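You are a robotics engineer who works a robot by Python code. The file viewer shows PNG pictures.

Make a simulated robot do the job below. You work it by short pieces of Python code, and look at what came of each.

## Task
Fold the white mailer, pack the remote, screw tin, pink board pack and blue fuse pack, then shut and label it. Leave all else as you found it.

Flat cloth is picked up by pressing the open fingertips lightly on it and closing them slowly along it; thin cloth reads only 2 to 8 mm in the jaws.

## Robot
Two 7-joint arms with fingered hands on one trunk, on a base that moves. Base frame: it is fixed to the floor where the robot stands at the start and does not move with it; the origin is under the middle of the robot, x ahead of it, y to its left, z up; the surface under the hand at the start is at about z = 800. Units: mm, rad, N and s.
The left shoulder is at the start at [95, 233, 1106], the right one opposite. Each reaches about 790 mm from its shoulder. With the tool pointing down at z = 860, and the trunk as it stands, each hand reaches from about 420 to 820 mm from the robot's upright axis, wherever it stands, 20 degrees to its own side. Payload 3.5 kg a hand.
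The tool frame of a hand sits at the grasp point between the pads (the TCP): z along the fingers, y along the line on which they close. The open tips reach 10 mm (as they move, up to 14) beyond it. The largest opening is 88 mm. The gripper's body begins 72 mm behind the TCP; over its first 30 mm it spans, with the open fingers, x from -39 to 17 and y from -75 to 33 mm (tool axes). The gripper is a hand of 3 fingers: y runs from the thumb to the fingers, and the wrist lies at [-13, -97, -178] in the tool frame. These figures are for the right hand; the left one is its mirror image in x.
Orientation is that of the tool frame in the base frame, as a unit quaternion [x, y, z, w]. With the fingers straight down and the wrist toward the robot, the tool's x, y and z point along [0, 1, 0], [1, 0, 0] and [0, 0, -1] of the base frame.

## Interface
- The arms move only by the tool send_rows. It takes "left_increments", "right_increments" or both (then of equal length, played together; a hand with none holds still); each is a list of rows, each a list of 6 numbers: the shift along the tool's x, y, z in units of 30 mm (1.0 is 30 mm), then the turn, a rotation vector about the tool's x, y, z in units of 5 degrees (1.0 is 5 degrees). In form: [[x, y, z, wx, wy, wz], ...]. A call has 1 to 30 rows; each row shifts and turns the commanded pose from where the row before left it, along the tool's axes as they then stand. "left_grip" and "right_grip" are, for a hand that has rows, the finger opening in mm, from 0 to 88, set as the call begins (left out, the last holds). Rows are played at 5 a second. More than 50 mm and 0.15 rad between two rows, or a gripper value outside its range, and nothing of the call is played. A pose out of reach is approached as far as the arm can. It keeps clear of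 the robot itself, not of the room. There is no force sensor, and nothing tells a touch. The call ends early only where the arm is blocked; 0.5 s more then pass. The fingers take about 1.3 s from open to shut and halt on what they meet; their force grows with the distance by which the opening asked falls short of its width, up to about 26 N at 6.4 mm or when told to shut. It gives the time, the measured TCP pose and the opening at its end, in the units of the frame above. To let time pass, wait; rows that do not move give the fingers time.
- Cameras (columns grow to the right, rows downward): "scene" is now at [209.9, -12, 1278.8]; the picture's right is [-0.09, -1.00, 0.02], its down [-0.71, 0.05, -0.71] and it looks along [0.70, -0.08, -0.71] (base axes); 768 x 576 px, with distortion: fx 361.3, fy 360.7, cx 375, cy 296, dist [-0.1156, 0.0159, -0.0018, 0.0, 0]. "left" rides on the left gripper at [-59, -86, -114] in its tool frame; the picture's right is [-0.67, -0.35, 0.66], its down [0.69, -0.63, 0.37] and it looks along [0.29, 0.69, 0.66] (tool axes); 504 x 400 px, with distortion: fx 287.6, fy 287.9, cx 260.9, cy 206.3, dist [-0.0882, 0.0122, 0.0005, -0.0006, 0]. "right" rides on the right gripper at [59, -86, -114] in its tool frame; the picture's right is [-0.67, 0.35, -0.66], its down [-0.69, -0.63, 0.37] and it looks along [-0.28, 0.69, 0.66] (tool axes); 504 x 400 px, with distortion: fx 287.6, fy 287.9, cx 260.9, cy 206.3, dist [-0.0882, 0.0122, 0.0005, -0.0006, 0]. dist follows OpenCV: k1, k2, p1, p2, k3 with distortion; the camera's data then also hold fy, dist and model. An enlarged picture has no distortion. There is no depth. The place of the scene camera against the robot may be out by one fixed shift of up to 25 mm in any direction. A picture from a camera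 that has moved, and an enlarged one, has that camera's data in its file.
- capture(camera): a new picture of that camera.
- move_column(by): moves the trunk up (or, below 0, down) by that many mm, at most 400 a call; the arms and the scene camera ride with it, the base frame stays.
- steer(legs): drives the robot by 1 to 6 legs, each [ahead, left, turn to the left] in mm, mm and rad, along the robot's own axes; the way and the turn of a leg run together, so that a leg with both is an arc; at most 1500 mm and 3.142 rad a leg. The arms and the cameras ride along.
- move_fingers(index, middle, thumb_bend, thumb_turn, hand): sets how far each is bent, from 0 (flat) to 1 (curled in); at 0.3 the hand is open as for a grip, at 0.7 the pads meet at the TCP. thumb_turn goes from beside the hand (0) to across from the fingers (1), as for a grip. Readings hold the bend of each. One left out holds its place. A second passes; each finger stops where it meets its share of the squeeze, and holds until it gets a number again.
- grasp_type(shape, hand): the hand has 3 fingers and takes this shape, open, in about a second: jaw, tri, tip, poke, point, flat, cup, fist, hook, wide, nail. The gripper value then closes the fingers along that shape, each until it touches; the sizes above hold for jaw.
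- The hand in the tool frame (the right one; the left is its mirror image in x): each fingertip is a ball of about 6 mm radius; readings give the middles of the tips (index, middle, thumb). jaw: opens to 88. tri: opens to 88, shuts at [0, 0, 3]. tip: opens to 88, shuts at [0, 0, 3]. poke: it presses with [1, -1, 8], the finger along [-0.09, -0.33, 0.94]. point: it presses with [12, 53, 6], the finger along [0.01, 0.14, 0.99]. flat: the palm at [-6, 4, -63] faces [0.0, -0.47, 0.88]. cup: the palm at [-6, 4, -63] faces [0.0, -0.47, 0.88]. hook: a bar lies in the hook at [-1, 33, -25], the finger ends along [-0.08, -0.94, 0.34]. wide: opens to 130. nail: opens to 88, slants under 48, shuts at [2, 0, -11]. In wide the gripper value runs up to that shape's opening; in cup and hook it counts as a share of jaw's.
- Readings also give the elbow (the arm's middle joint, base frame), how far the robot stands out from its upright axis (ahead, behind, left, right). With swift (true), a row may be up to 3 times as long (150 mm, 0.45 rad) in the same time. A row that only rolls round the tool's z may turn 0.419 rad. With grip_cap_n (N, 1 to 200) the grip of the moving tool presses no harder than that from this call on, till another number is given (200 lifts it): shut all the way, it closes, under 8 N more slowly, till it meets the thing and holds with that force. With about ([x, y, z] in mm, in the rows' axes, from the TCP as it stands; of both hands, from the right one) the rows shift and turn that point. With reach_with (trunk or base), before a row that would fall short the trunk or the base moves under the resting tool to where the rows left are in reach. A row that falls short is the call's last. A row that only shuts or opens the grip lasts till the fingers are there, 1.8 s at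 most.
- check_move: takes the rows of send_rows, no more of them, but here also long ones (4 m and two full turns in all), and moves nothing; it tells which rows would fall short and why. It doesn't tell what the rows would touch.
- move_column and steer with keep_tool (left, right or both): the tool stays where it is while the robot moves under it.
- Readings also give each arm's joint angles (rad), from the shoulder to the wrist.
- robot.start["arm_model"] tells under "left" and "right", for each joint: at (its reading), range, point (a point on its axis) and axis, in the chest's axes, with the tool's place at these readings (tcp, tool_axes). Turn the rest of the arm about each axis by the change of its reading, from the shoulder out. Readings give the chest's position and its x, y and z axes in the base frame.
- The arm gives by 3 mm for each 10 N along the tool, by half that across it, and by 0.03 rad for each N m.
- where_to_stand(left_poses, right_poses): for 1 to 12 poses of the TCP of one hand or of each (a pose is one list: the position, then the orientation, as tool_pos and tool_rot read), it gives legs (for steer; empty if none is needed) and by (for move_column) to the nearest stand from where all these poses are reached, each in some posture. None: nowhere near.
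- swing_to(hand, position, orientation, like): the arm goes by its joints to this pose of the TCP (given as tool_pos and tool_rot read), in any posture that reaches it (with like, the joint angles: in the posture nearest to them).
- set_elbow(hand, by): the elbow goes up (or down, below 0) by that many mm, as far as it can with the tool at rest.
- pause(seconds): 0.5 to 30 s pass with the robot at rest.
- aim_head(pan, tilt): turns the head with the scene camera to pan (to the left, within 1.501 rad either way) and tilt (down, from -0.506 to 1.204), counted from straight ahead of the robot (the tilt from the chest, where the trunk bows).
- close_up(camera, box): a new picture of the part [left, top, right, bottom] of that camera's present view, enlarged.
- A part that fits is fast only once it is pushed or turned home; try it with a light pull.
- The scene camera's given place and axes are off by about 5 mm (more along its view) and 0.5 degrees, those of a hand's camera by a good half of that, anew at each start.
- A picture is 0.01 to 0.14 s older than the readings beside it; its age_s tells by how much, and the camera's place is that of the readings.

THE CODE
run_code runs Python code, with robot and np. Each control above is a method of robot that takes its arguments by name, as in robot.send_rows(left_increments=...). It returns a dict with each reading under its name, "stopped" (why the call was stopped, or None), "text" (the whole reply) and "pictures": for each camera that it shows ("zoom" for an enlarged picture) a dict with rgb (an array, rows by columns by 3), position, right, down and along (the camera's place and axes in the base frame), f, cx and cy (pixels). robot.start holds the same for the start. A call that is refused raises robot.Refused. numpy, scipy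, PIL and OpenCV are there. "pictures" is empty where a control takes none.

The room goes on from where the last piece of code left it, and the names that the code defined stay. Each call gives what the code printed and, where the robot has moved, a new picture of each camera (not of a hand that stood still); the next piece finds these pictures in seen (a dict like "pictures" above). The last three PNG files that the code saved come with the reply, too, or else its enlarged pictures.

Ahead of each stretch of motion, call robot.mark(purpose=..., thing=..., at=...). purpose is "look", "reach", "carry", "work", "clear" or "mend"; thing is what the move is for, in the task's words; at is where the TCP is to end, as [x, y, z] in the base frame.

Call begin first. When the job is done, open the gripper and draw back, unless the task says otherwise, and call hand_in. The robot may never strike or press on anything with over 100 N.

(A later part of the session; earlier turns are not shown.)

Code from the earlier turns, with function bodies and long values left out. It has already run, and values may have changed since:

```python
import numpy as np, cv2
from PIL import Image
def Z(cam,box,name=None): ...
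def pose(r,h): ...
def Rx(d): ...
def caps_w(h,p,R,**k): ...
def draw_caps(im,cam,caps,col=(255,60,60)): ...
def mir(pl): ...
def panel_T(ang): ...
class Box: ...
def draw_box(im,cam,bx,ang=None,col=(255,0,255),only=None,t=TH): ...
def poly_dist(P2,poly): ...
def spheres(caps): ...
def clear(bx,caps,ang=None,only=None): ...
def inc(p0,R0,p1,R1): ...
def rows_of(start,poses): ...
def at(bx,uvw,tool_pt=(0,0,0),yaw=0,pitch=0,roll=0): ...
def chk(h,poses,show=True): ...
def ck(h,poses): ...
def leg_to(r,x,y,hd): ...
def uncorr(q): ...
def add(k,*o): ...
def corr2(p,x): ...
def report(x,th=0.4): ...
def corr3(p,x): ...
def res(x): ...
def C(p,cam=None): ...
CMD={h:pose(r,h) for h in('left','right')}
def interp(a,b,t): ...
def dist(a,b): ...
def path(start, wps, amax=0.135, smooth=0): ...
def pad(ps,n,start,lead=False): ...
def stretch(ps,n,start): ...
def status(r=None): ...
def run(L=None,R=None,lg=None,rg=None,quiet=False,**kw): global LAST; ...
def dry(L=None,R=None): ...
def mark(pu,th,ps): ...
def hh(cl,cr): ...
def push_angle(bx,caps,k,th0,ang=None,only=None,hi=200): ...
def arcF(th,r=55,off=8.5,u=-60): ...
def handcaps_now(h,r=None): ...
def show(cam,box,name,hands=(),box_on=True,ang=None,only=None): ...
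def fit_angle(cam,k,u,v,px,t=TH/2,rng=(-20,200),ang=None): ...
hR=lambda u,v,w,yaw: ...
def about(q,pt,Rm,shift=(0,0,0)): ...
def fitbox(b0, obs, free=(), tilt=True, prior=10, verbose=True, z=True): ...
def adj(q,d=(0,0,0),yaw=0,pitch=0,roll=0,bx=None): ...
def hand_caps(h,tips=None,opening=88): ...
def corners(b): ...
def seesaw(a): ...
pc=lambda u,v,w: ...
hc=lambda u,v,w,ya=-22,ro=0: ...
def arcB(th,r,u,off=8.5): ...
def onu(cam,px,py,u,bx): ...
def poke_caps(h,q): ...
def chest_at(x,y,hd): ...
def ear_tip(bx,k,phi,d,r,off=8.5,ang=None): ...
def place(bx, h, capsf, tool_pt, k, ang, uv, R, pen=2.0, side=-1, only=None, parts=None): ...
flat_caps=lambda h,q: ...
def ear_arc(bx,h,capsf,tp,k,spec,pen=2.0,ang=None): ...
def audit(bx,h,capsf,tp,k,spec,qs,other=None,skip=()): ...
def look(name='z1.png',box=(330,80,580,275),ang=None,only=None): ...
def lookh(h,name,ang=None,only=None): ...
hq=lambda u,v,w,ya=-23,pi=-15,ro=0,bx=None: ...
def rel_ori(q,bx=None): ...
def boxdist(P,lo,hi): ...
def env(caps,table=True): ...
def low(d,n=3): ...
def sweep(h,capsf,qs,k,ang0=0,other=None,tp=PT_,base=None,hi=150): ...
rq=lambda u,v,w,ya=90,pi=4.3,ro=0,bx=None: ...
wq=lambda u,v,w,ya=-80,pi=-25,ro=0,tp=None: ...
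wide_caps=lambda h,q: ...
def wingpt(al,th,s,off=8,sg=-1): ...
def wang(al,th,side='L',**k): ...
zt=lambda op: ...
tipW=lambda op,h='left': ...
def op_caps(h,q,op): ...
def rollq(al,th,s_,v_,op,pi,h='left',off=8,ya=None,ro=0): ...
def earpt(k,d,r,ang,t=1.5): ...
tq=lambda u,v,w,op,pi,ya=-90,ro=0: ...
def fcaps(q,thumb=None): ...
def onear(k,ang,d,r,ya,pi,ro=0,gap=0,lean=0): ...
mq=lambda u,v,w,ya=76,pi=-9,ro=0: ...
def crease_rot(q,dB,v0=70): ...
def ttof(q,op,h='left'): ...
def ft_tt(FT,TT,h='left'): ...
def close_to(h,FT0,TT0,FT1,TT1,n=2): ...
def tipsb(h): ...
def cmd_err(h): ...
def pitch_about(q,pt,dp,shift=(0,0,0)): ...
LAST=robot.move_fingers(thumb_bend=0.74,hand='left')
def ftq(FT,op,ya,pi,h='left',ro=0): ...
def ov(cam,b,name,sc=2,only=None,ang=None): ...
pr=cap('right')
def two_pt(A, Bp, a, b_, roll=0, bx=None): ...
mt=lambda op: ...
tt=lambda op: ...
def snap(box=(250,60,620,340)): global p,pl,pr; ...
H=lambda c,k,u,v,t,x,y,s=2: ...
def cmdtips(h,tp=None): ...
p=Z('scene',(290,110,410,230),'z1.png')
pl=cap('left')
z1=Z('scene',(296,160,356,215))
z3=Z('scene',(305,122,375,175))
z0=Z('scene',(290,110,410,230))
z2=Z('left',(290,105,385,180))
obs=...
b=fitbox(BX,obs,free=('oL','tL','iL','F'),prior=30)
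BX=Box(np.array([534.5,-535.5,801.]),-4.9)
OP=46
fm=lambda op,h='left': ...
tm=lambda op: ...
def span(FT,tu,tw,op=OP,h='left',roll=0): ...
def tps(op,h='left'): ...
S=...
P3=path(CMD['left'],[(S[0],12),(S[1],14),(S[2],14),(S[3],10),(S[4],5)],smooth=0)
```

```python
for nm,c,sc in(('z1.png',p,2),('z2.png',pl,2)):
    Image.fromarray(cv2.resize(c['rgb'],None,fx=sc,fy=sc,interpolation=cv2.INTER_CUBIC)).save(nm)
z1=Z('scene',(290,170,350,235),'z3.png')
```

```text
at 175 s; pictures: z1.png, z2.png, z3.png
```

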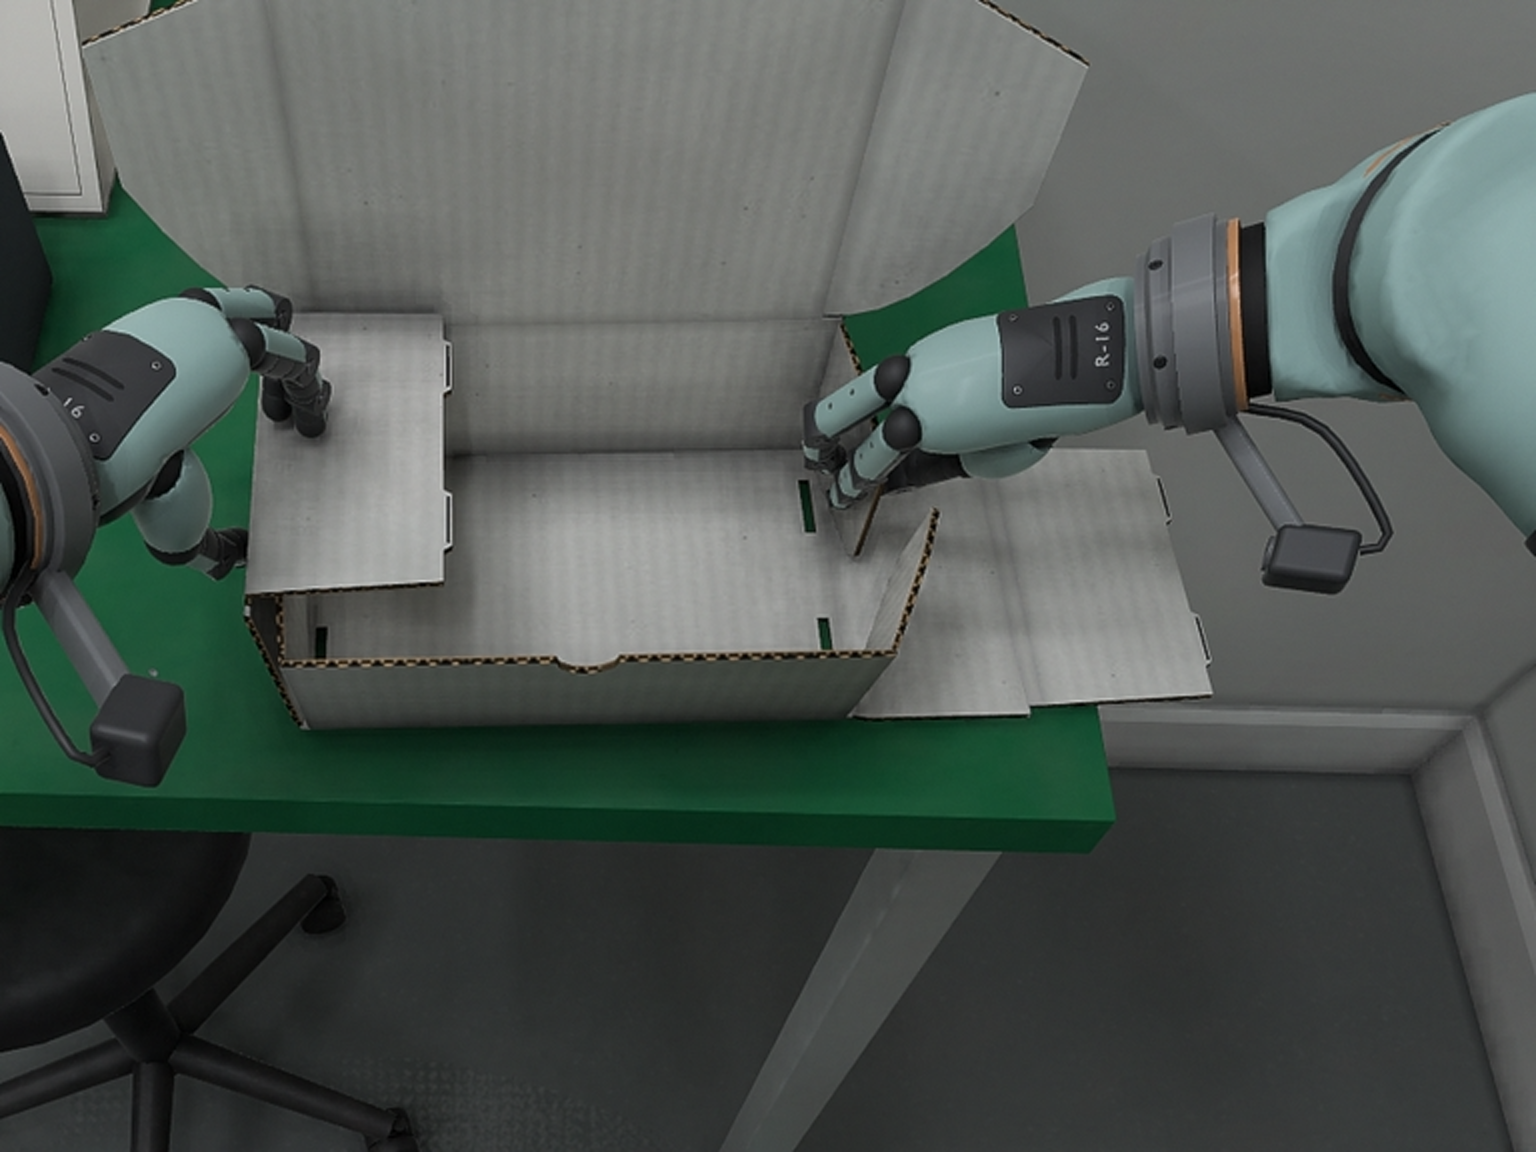

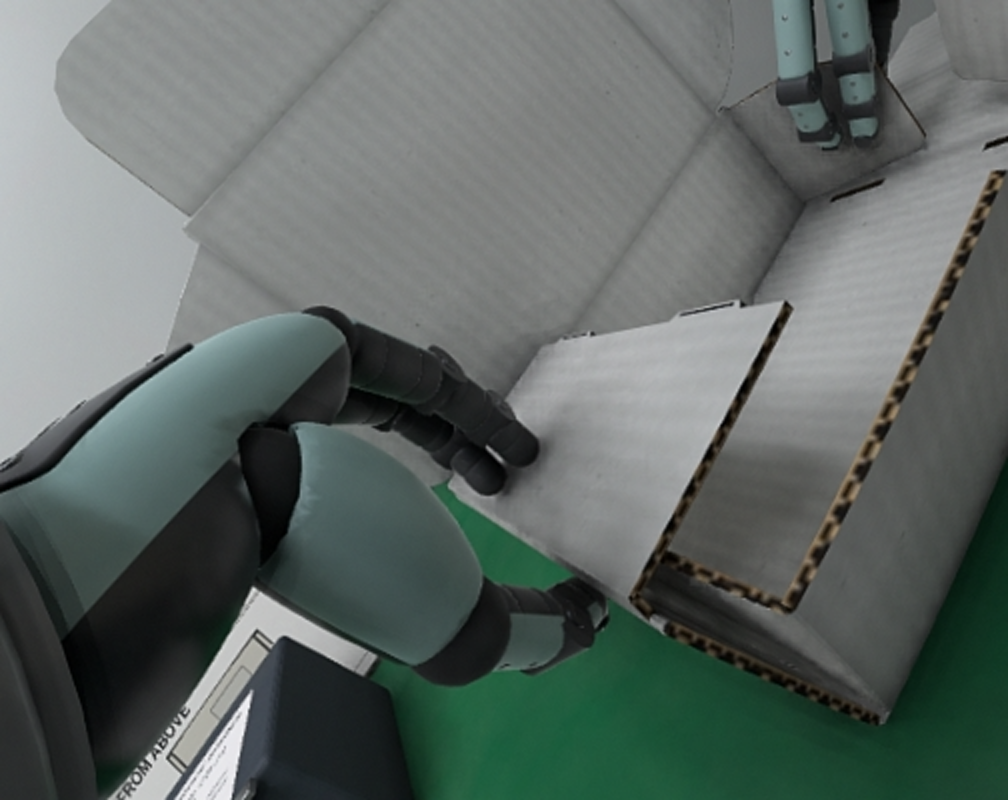

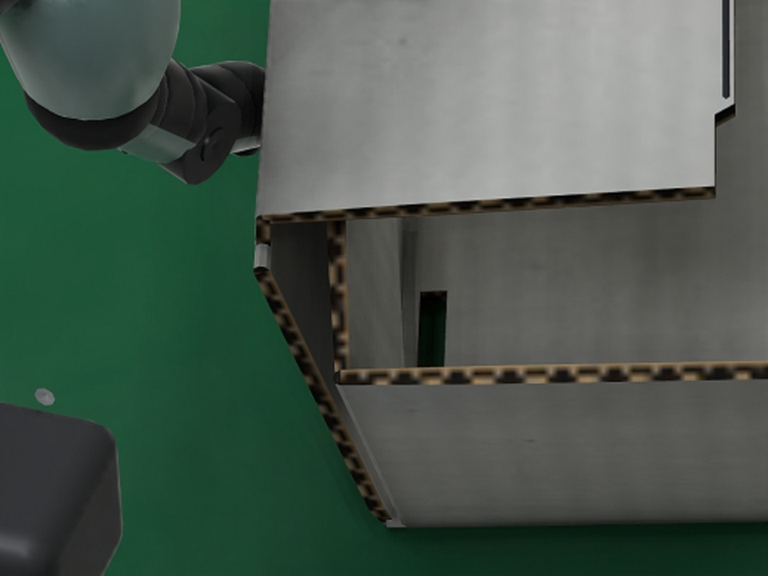

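```python
obs=[H(p,'iL',-250.5,63.5,0,443,315),H(p,'iL',-250.5,-63.5,0,444,581),H(p,'F',-105,-138,1.5,282,664),H(p,'F',105,-138,1.5,895,654),H(p,'eFR',170.3,-120.5,1.5,936,510),
H(p,'base',102,51,3,803,480),H(p,'base',102,22.3,3,811,532),H(p,'base',102,-22.3,3,822,618),H(p,'iR',251.6,-63.3,1.5,1212,694),H(p,'iR',251.6,63.3,1.5,1146,451),H(p,'oR',178.8,-70.3,1.5,1030,715),
(z1,'base',-102,-22.3,3,434,292),(z1,'oL',-177,-70.5,1.5,261,272),(z1,'iL',-184,-66.5,1.5,263,220),(z1,'oL',-108,-70.5,1.5,384,520),
H(pl,'iL',-250.5,63.5,0,540,347),H(pl,'iL',-250.5,-63.5,0,782,302),H(pl,'F',-105,-138,1.5,790,608),H(pl,'oL',-108,-70.5,1.5,882,720),H(pl,'iL',-184,-66.5,1.5,636,598),H(pl,'oL',-177,-70.5,1.5,668,628)]
b0=Box(np.array([524,-544,801.]),0.5); b0.ang={**BX.ang,'F':72,'oL':82}
b=fitbox(b0,obs,free=('oL','tL','iL','F','eFR'),prior=20)
p_,R_=pose(LAST,'left'); print([b.b(p_+R_@t) for t in LAST['left_fingertips']]); print(clear(b,handcaps_now('left'),only=['F','iL','tL','oL']))
ov(z1,b,'z1.png',1); ov(pl,b,'z2.png'); ov(pr,b,'z3.png')
```

```text
o [ 523.4 -541.5  800.6] rel [-2.5 -0.6 -0.4] hd 0.7 tilt [-0.1 -1.  -0. ] {'F': 74.2, 'eBR': 80.8, 'B': 89.5, 'lid': -2.8, 'dR': 22.0, 'eBL': 89.0, 'eFR': 67.3, 'oR': 0.0, 'eFL': 92.0, 'oL': 82.2, 'tL': 31.3, 'iL': 64.5}
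res [0.8 1.1 2.7 2.3 0.7 0.2 0.2 0.1 0.2 0.3 0.4 1.9 2.1 2.7 3.3 0.5 3.5 3.4 4.5 2.3 2. ]
[array([-95.4,   3.1,  84.8]), array([-106.8,   10. ,   85.3]), array([-123.6,  -36. ,   63.8])]
{'F': (36.5, 'thumb'), 'iL': (-0.1, 'idxtip'), 'tL': (-0.1, 'thumb'), 'oL': (-1.1, 'thumbtip')}
at 175 s; pictures: z1.png, z2.png, z3.png
```

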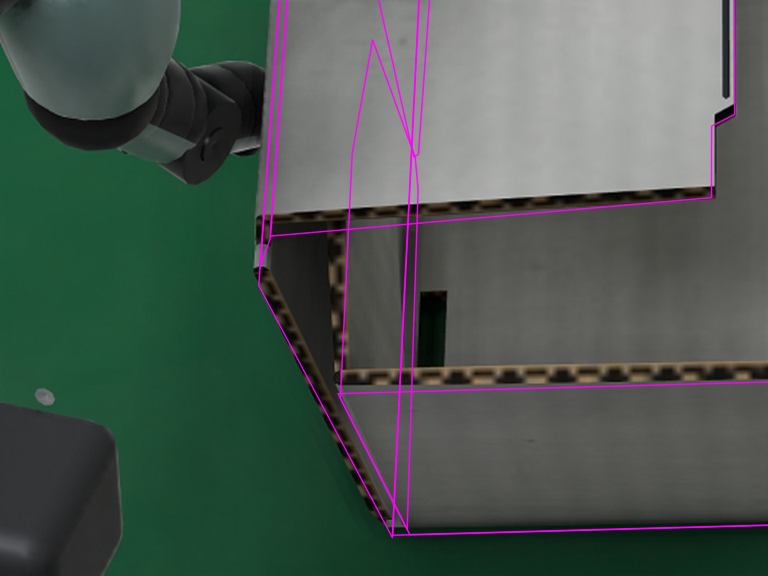

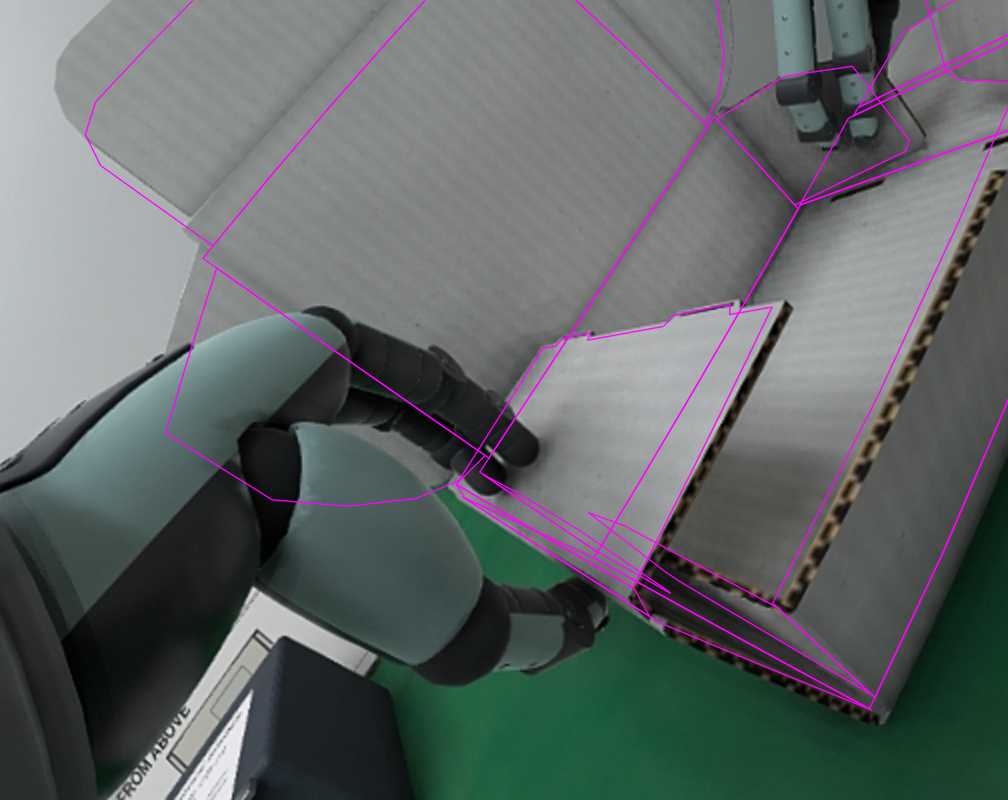

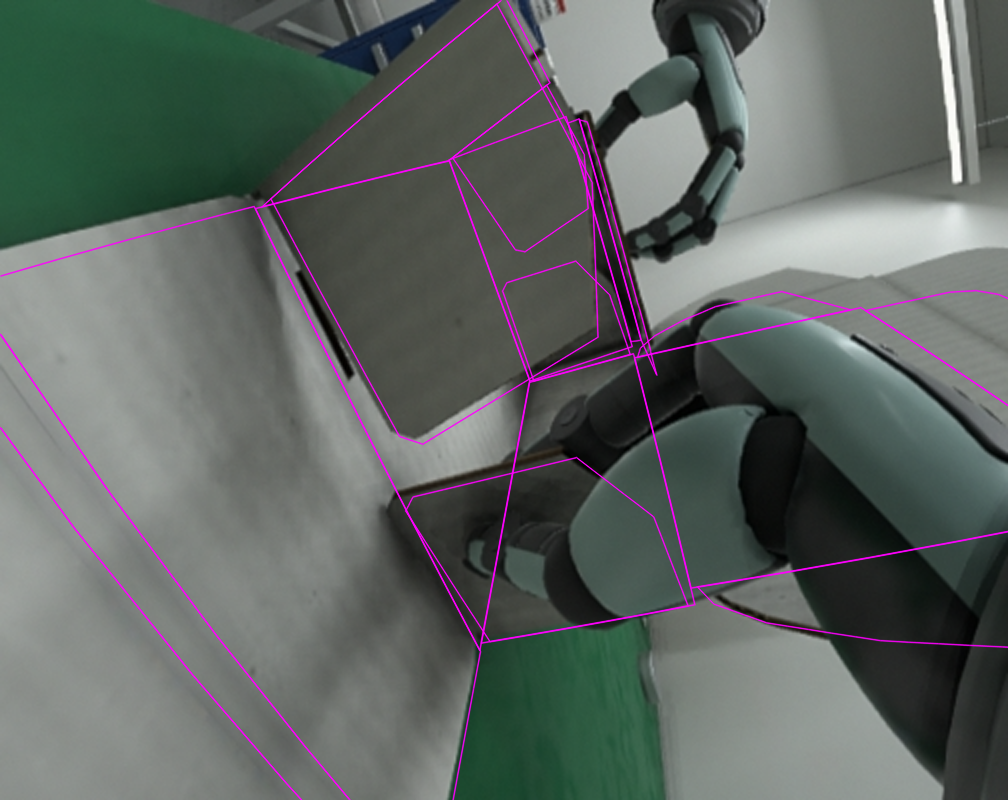

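```python
BX=Box(np.array([523.2,-541.8,801.]),0.8); BX.ang=dict(b.ang)
tp=np.array(LAST['left_fingertips']); I0,M0,T0=cmdtips('left'); print(I0,M0,T0,rel_ori(CMD['left']))
F0=(I0+M0)/2; fmn=(tp[0]+tp[1])/2
q1=two_pt(F0+[-3,3.5,-1.5],T0+[8,0,-1],fmn,tp[2],2); print([BX.b(q1[0]+q1[1]@t) for t in tp],rel_ori(q1))
A={**BX.ang,'oL':90,'tL':31,'iL':60}; print(clear(BX,caps_w('left',*q1,tips=tp),A,only=['oL','tL','iL']))
```

```text
[-97.5   2.2  83.2] [-109.     9.1   83.4] [-125.3  -36.9   61.8] [-29.2 -24.4   1. ]
[array([-99.8,   7.3,  81.5]), array([-112.7,   11.1,   82.1]), array([-117.4,  -37.5,   60.5])] [-15.3 -24.1   2.7]
{'oL': (1.2, 'thumb'), 'tL': (0.1, 'idxtip'), 'iL': (-2.9, 'idxtip')}
at 175 s; pictures: none, as the robot has not moved
```

```python
q1=two_pt(F0+[-2,3.5,-1.5],T0+[9,0,-1],fmn,tp[2],2)
mark('work','white mailer: left wall upright',q1)
run(L=path(CMD['left'],[(q1,4)],amax=0.08))
print(tipsb('left'))
BX.ang.update(oL=90,tL=31,iL=60)
snap(); z1=Z('left',(200,170,380,370),'z3.png')
```

```text
left uvw [-110.2  -17.2   74.5] err [0.7 1.1 2.2] rot(deg) [ 0.3 -0.2 -0.3] open 43.0 [0.49, 0.47, 0.52, 1.0] tips [[-5.0, 29.2, 2.7], [7.6, 30.8, 4.1], [2.5, -25.4, 2.6]]
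right uvw [109.9  22.5  28.3] err [1.1 0.4 2.1] rot(deg) [ 0.4 -0.4 -0.4] open 0.1 [0.71, 0.71, 0.67, 1.0] tips [[5.1, 0.7, 2.9], [-9.0, 3.8, 3.6], [0.9, -7.9, 2.6]]
t 176.2 stopped None chest [3.2, -523.7, 1092.0]
[[ -98.     8.3   83.9]
 [-109.7   13.4   83.8]
 [-118.6  -37.7   61.7]]
at 176 s; pictures: scene, left, z1.png, z2.png, z3.png
```

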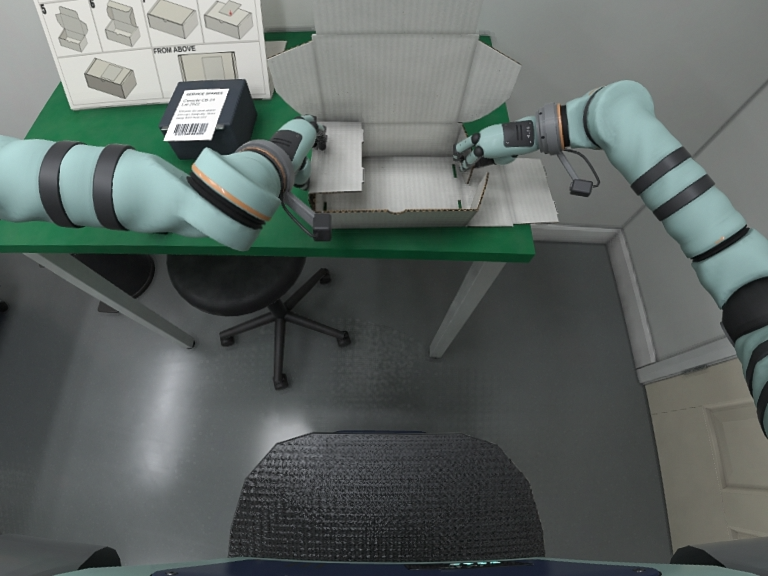

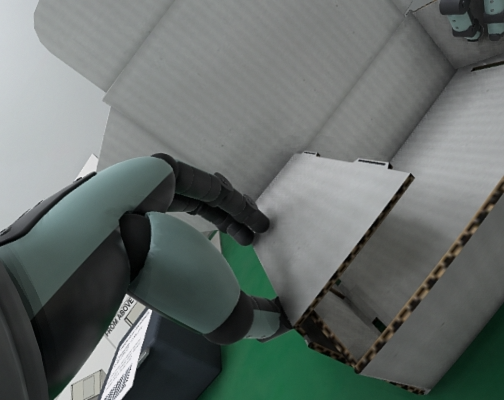

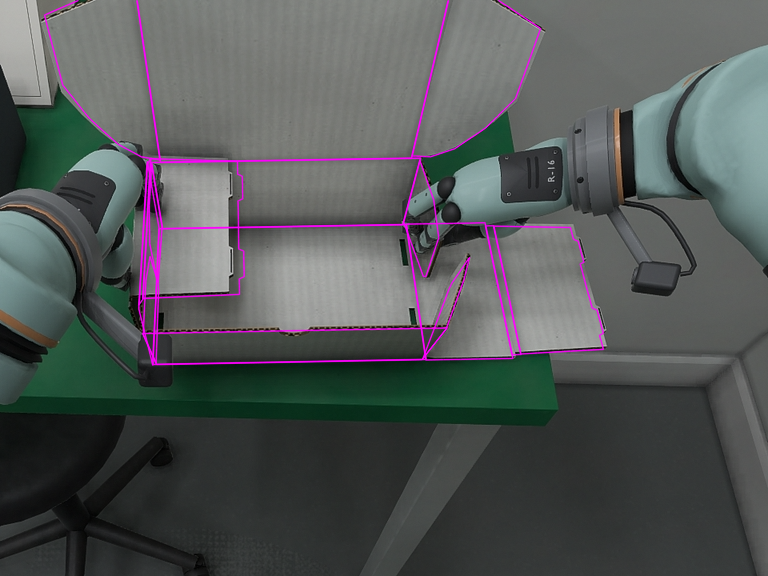

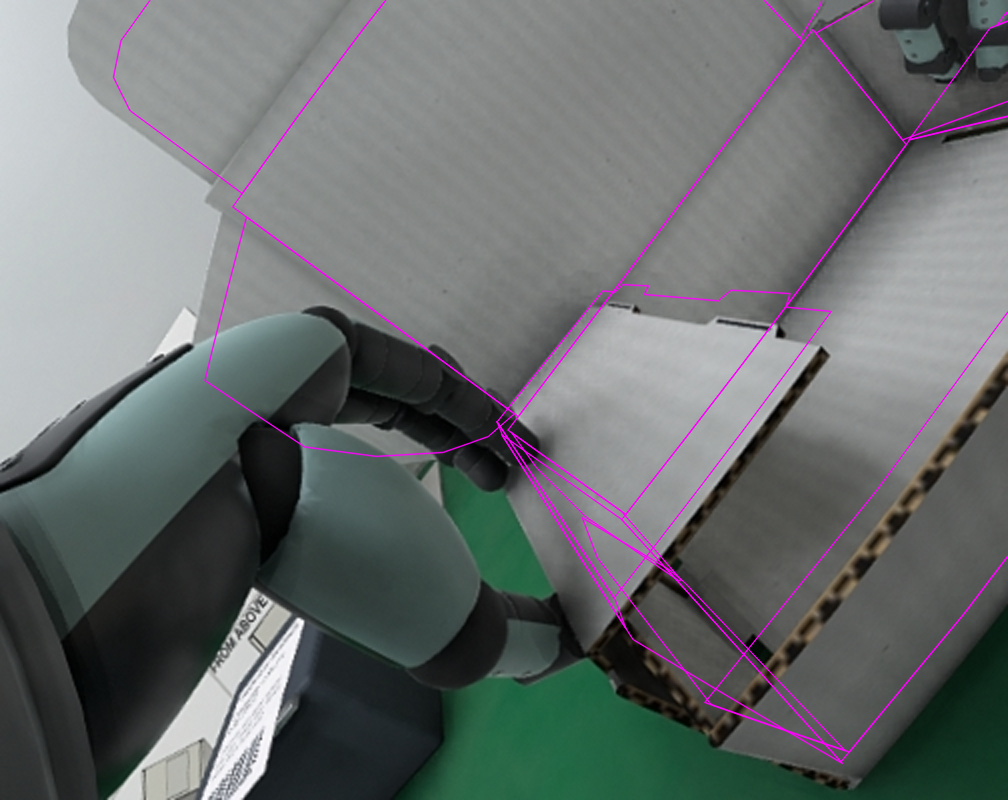

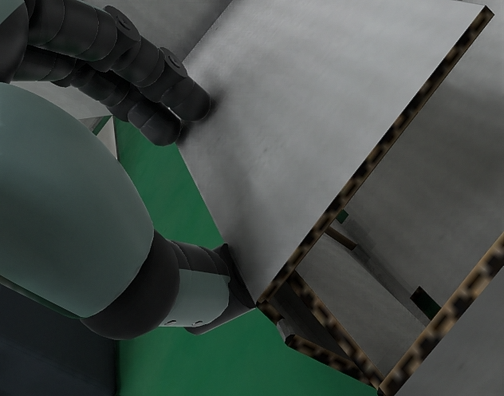

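```python
I0,M0,T0=cmdtips('left',tps(46)); print(I0,M0,T0,rel_ori(CMD['left']),cmdtips('left'))
F0=(I0+M0)/2
def span2(FT,TT,op,roll=0,h='left'): return two_pt(FT,TT,fm(op,h),tm(op),roll)
Fa=F0+[5,0,-2.5]
qa=span2(Fa,T0+[1,0,-1],46,2)
qs=[]
for op,tu in ((62,-117),(76,-117.5),(88,-118),(98,-118),(104,-117),(104,-108),(104,-98)):
    F_=Fa+[0,0,0 if op<104 else 1]; L=np.linalg.norm(fm(op)-tm(op)); dv=np.sqrt(L**2-(F_[0]-tu)**2-(F_[2]-58)**2)
    q=span2(F_,(tu,F_[1]-dv,58),op,2); qs.append(q)
    print(op,BX.b(q[0]),rel_ori(q).round(0),[BX.b(q[0]+q[1]@t) for t in tps(op)],low(clear(BX,caps_w('left',*q,tips=tps(op)),only=['F','oL','eFL']),2))
dry(L=[qa]+qs)
```

```text
[-99.    7.7  79.2] [-112.6   11.1   79.8] [-117.5  -42.2   57.7] [-15.3 -24.1   2.7] [[ -98.8    7.3   81.5]
 [-110.5   12.3   81.4]
 [-119.2  -39.    59.6]]
62 [-107.9  -26.3   70.8] [-15. -16.   3.] [array([-94. ,   7.7,  76.7]), array([-107.6,   11.2,   77.3]), array([-117. ,  -59.4,   58. ])] [('oL', 0.3, 'midtip'), ('eFL', 4.3, 'thumb')]
76 [-108.1  -33.    69.4] [-13. -14.   2.] [array([-94. ,   7.9,  76.7]), array([-107.6,   10.9,   77.3]), array([-117.5,  -74.1,   58. ])] [('oL', 0.3, 'midtip'), ('eFL', 4.1, 'thumb')]
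88 [-108.3  -38.8   68.1] [-12. -12.   2.] [array([-93.9,   8.1,  76.7]), array([-107.7,   10.8,   77.3]), array([-118. ,  -86.4,   58. ])] [('oL', 0.3, 'midtip'), ('eFL', 4.1, 'thumb')]
98 [-108.3  -43.5   65.6] [-10. -11.   2.] [array([-93.9,   8.2,  76.7]), array([-107.7,   10.6,   77.3]), array([-118. ,  -96.8,   58. ])] [('oL', 0.3, 'midtip'), ('eFL', 7.7, 'thumb')]
104 [-107.8  -46.2   64.3] [ -9. -11.   2.] [array([-93.9,   8.3,  77.7]), array([-107.7,   10.5,   78.3]), array([-117. , -102.9,   58. ])] [('oL', 1.3, 'midtip'), ('F', 11.0, 'thumb')]
104 [-103.4  -46.6   64.3] [ -5. -11.   2.] [array([-93.8,   8.9,  77.7]), array([-107.8,   10. ,   78.3]), array([-108. , -103.8,   58. ])] [('oL', 1.3, 'midtip'), ('F', 7.9, 'thumb')]
104 [-98.4 -46.6  64.3] [  0. -11.   2.] [array([-93.8,   9.5,  77.7]), array([-107.8,    9.4,   78.3]), array([ -98., -104.,   58.])] [('oL', 1.3, 'midtip'), ('F', 7.8, 'thumb')]
8 rows; ['every row is in reach']
at 176 s; pictures: scene
```

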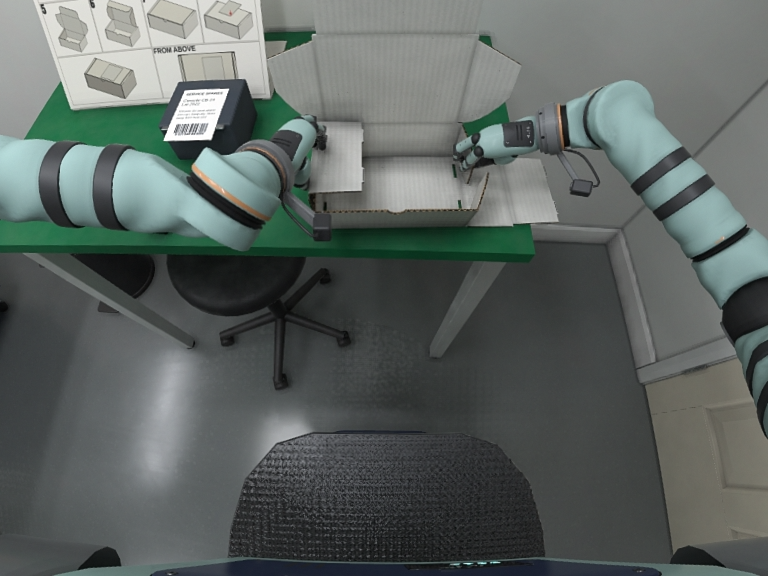

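```python
mark('work','white mailer: thumb round to the front wall',qs[-1])
run(L=path(CMD['left'],[(qa,4)]))
print(tipsb('left'))
if not LAST['stopped']:
    run(L=qs,lg=103)
    print(tipsb('left'))
snap(); z1=Z('left',(200,170,380,370),'z3.png')
```

```text
left uvw [-109.3  -17.1   72.2] err [-1.5  1.   1.6] rot(deg) [0.9 0.1 0.1] open 42.7 [0.48, 0.5, 0.52, 0.99] tips [[-4.7, 29.9, 3.1], [10.7, 29.5, 2.2], [-2.5, -23.6, 2.1]]
right uvw [110.   23.7  29.8] err [1.2 1.6 3.6] rot(deg) [ 0.4 -0.5 -0.3] open 0.1 [0.71, 0.71, 0.67, 1.0] tips [[5.1, 0.7, 2.9], [-8.7, 3.2, 3.4], [0.9, -7.9, 2.6]]
t 177.0 stopped None chest [1.8, -522.0, 1092.7]
[[ -95.5    8.6   80.8]
 [-110.3   12.7   82.3]
 [-114.   -37.5   60.9]]
left uvw [-98.1 -42.1  66.9] err [0.3 4.4 2.6] rot(deg) [ 0.9 -0.  -0.2] open 107.3 [0.28, 0.22, 0.02, 1.0] tips [[-5.7, 55.2, -1.7], [10.4, 62.5, -2.6], [-1.2, -57.9, -2.8]]
right uvw [110.9  22.8  29.5] err [2.1 0.7 3.3] rot(deg) [ 0.4 -0.3 -0.6] open 0.1 [0.71, 0.71, 0.67, 1.0] tips [[5.1, 0.7, 2.9], [-8.7, 3.2, 3.4], [1.2, -9.2, 2.3]]
t 179.0 stopped None chest [2.0, -524.6, 1094.5]
[[ -92.4   11.6   79.6]
 [-108.5   18.4   82.5]
 [ -96.7  -99.4   57.8]]
at 179 s; pictures: scene, left, z1.png, z2.png, z3.png
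```

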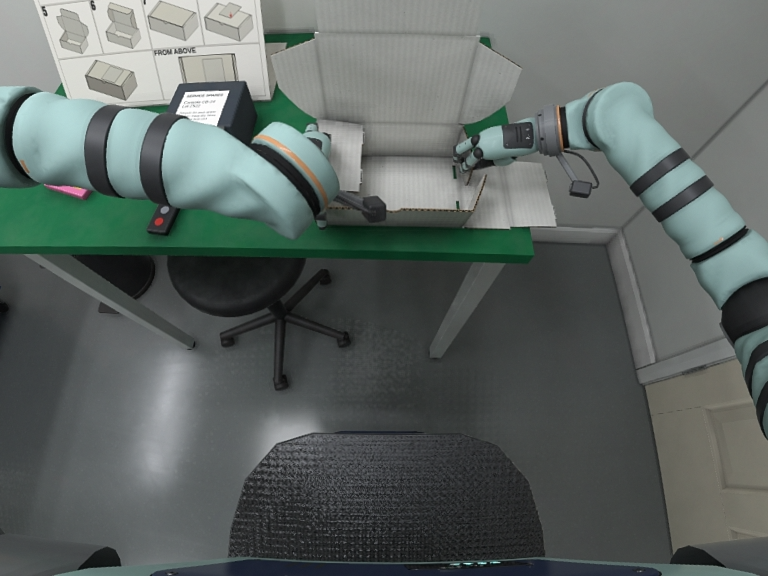

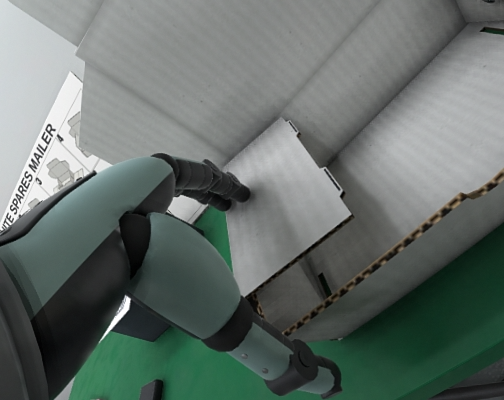

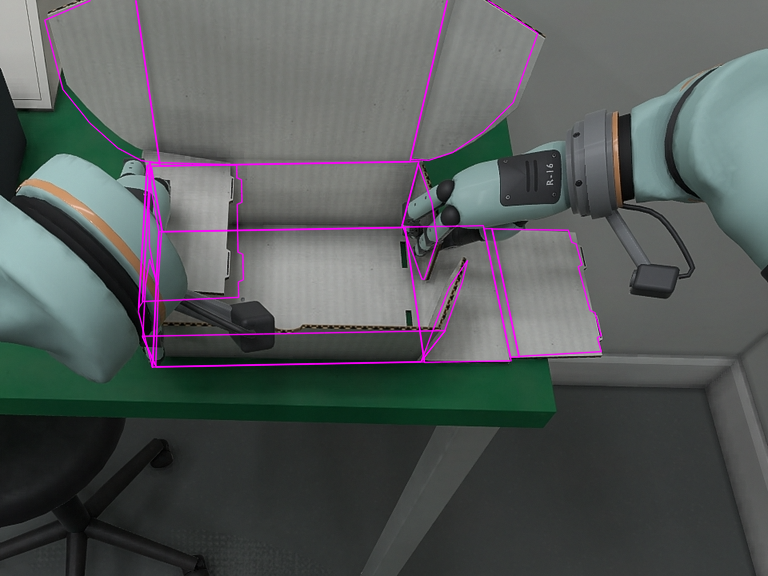

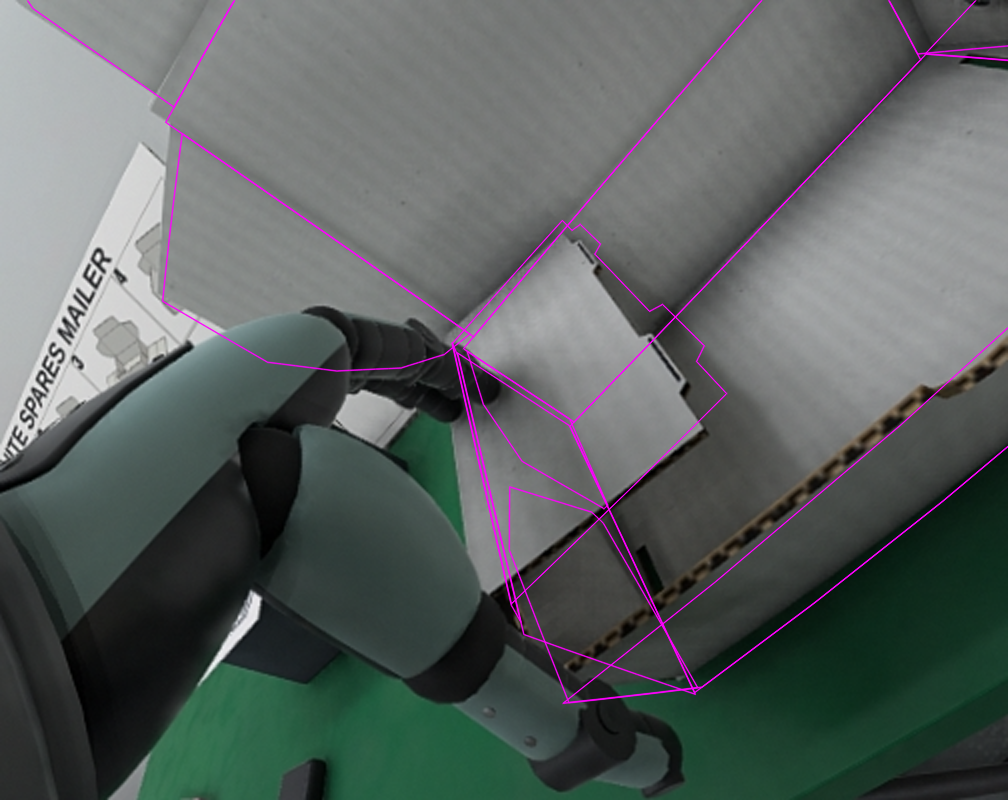

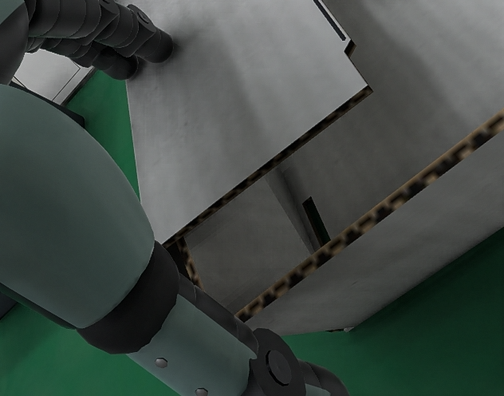

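```python
for nm,c,sc in(('z1.png',p,2),('z2.png',pl,2)):
    Image.fromarray(cv2.resize(c['rgb'],None,fx=sc,fy=sc,interpolation=cv2.INTER_CUBIC)).save(nm)
zr=Z('right',(262,40,352,150),'z3.png')
```

```text
at 179 s; pictures: z1.png, z2.png, z3.png
```

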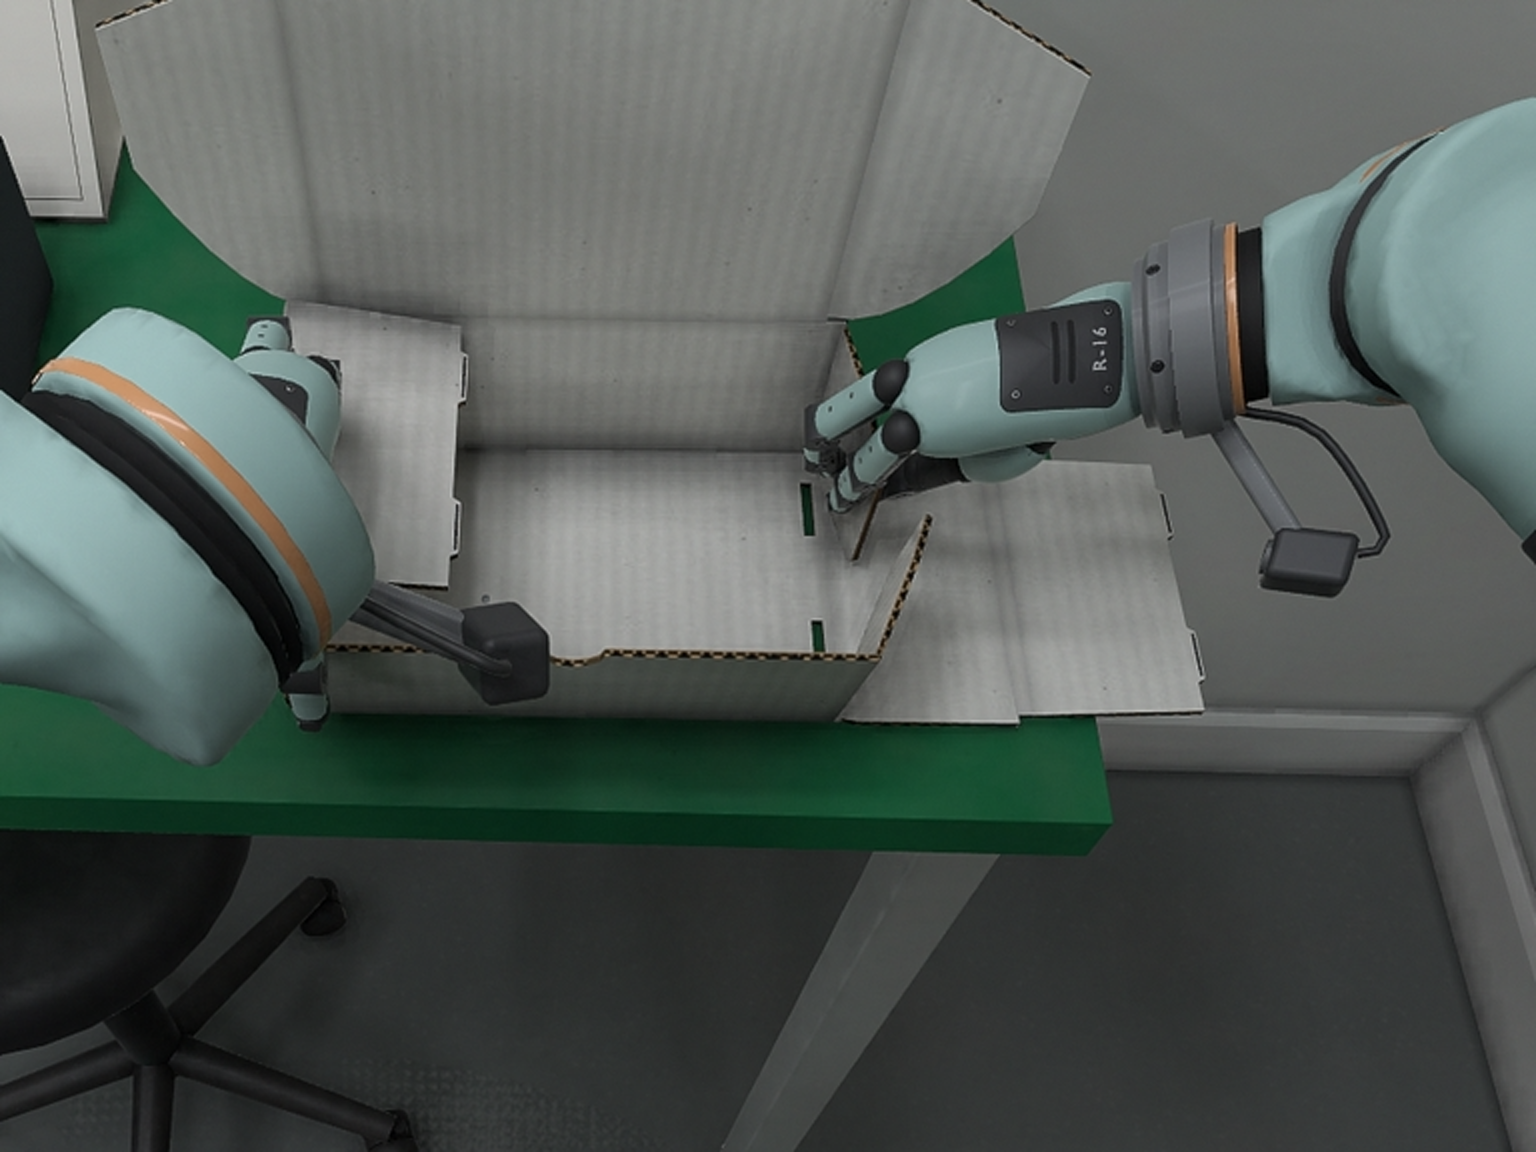

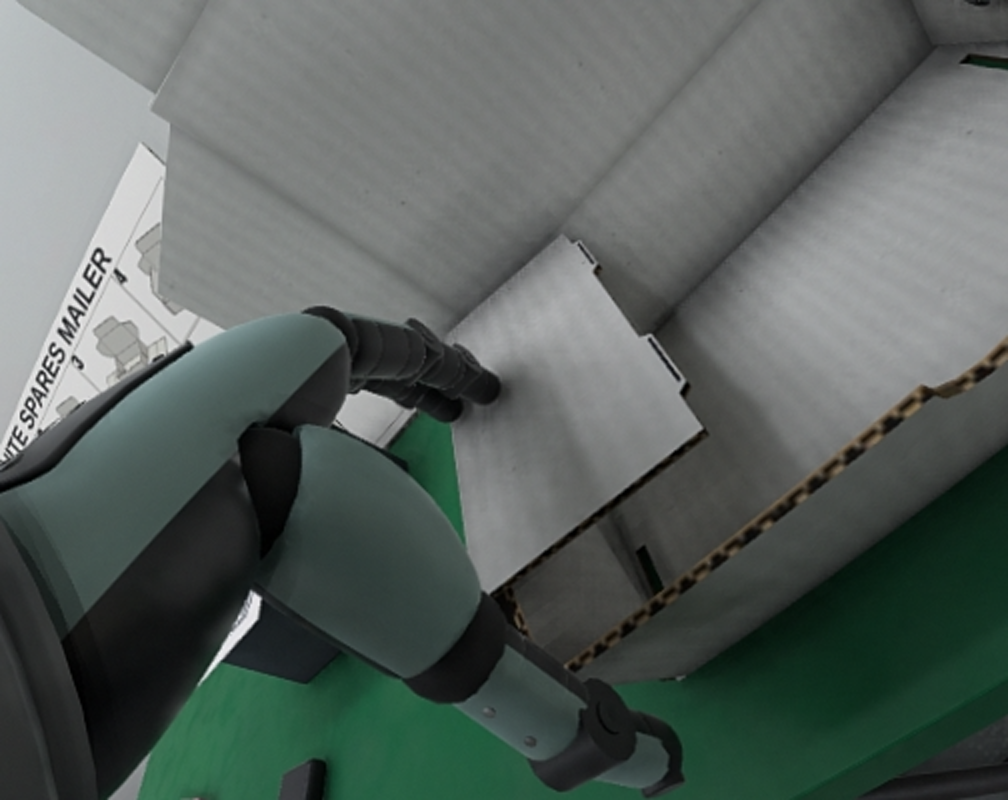

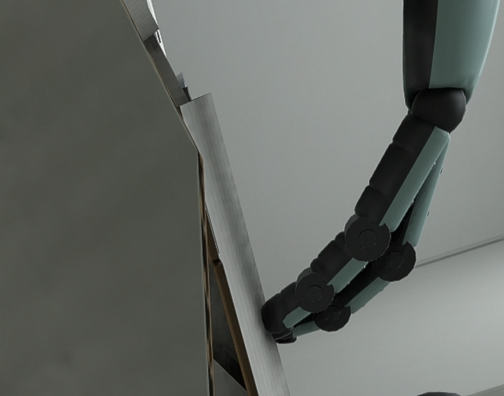

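```python
obs=[H(p,'iL',-250.5,63.5,0,461,325),H(p,'iL',-250.5,-63.5,0,447,585),H(p,'iL',-184,66.5,0,288,301),H(p,'F',105,-138,1.5,879,658),H(p,'eFR',170.3,-120.5,1.5,930,517),
H(p,'base',102,51,3,806,484),H(p,'base',102,22.3,3,810,536),H(p,'base',102,-22.3,3,817,621),H(p,'iR',251.6,-63.3,1.5,1203,710),H(p,'iR',251.6,63.3,1.5,1150,465),H(p,'oR',178.8,-70.3,1.5,1019,723),
H(pl,'iL',-250.5,63.5,0,561,235),H(pl,'iL',-250.5,-63.5,0,704,428),H(pl,'oL',-108,-70.5,1.5,676,679),H(pl,'iL',-184,66.5,0,446,333),H(pl,'base',-102,-22.3,3,641,548),H(pl,'base',102,51,3,964,60),(zr,'iL',-184,-66.5,0,211,93)]
BX.ang.update(oL=85,iL=78)
b=fitbox(BX,obs,free=('oL','tL','iL','F','eFR'),prior=10)
p_,R_=pose(LAST,'left'); print([b.b(p_+R_@t) for t in LAST['left_fingertips']]); print(clear(b,handcaps_now('left'),only=['F','iL','tL','oL']))
ov(pl,b,'z2.png',only=['oL','tL','iL','F','eFL','base'])
Ts=panel_T(b.ang); print(Ts['iL'][0]@[-184,0,1.5]+Ts['iL'][1])
```

```text
o [ 526.4 -541.1  802.4] rel [-0.7  3.2  1.4] hd -1.4 tilt [-0.2 -0.5 -0. ] {'F': 74.2, 'eBR': 80.8, 'B': 89.5, 'lid': -2.8, 'dR': 22.0, 'eBL': 89.0, 'eFR': 67.9, 'oR': 0.0, 'eFL': 92.0, 'oL': 86.4, 'tL': 23.6, 'iL': 77.7}
res [2.7 2.7 2.1 0.3 0.  0.4 0.1 0.5 0.8 0.8 1.2 0.7 2.6 0.6 3.7 2.  5.9 0.6]
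[array([-91.3,   4.6,  79. ]), array([-107.6,   10.8,   82.1]), array([ -91.5, -106.4,   57. ])]
{'F': (9.9, 'thumb'), 'iL': (-3.4, 'idxtip'), 'tL': (-0.8, 'midtip'), 'oL': (5.6, 'midtip')}
[-110.     0.    76.9]
at 179 s; pictures: z2.png
```

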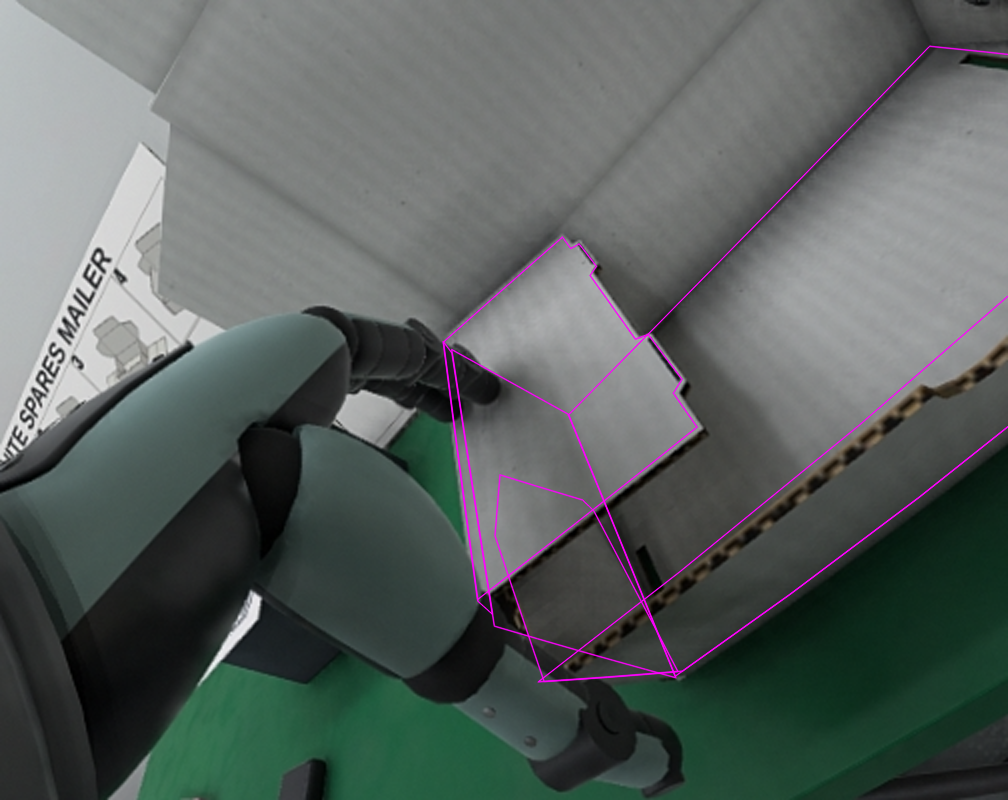

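```python
BX=Box(np.array([526.4,-541.1,801.]),-1.4); BX.ang=dict(b.ang)
I0,M0,T0=cmdtips('left',tps(104)); print(I0,M0,T0); F0=(I0+M0)/2
qs=[]
for op,t in ((93,.35),(83,.7),(74,1)):
    F_=F0+np.array([3.5,2,0])*t; L=np.linalg.norm(fm(op)-tm(op)); tu=T0[0]+2*t; tw=57+2*t; dv=np.sqrt(L**2-(F_[0]-tu)**2-(F_[2]-tw)**2)
    q=span2(F_,(tu,F_[1]-dv,tw),op,2); qs.append(q); print(op,rel_ori(q).round(0),[BX.b(q[0]+q[1]@t_) for t_ in tps(op)])
mark('work','white mailer: front wall upright',qs[-1])
run(L=qs+[qs[-1]],lg=74)
print(tipsb('left'))
BX.ang.update(F=88,oL=89)
snap()
```

```text
[-93.3   2.7  77.7] [-107.3    2.    78.3] [ -93.2 -110.9   58. ]
93 [  2. -12.   2.] [array([-92.1,   3.4,  77.7]), array([-106.1,    2.7,   78.3]), array([-92.5, -98.9,  57.7])]
83 [  2. -13.   2.] [array([-90.9,   4.1,  77.7]), array([-104.8,    3.4,   78.3]), array([-91.8, -88.2,  58.4])]
74 [  2. -14.   2.] [array([-89.8,   4.7,  77.7]), array([-103.8,    4. ,   78.3]), array([-91.2, -78.5,  59. ])]
left uvw [-92.  -36.9  70.2] err [ 0.7  0.7 -0.4] rot(deg) [ 0.3 -0.  -0.1] open 22.8 [0.55, 0.4, 0.67, 1.0] tips [[-4.0, 20.6, 4.6], [9.4, 39.0, 3.2], [0.2, -15.8, 4.6]]
right uvw [110.4  23.6  29.5] err [1.7 0.6 3.3] rot(deg) [ 0.4 -0.3 -0.6] open 0.1 [0.71, 0.71, 0.67, 1.0] tips [[5.1, 0.7, 2.9], [-8.7, 3.2, 3.4], [1.0, -8.2, 2.4]]
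t 180.5 stopped None chest [1.6, -524.3, 1094.3]
[[ -89.1  -15.6   70.7]
 [-103.1    1.2   77.1]
 [ -91.9  -51.    61.8]]
at 181 s; pictures: scene, left, z1.png, z2.png, z3.png
```

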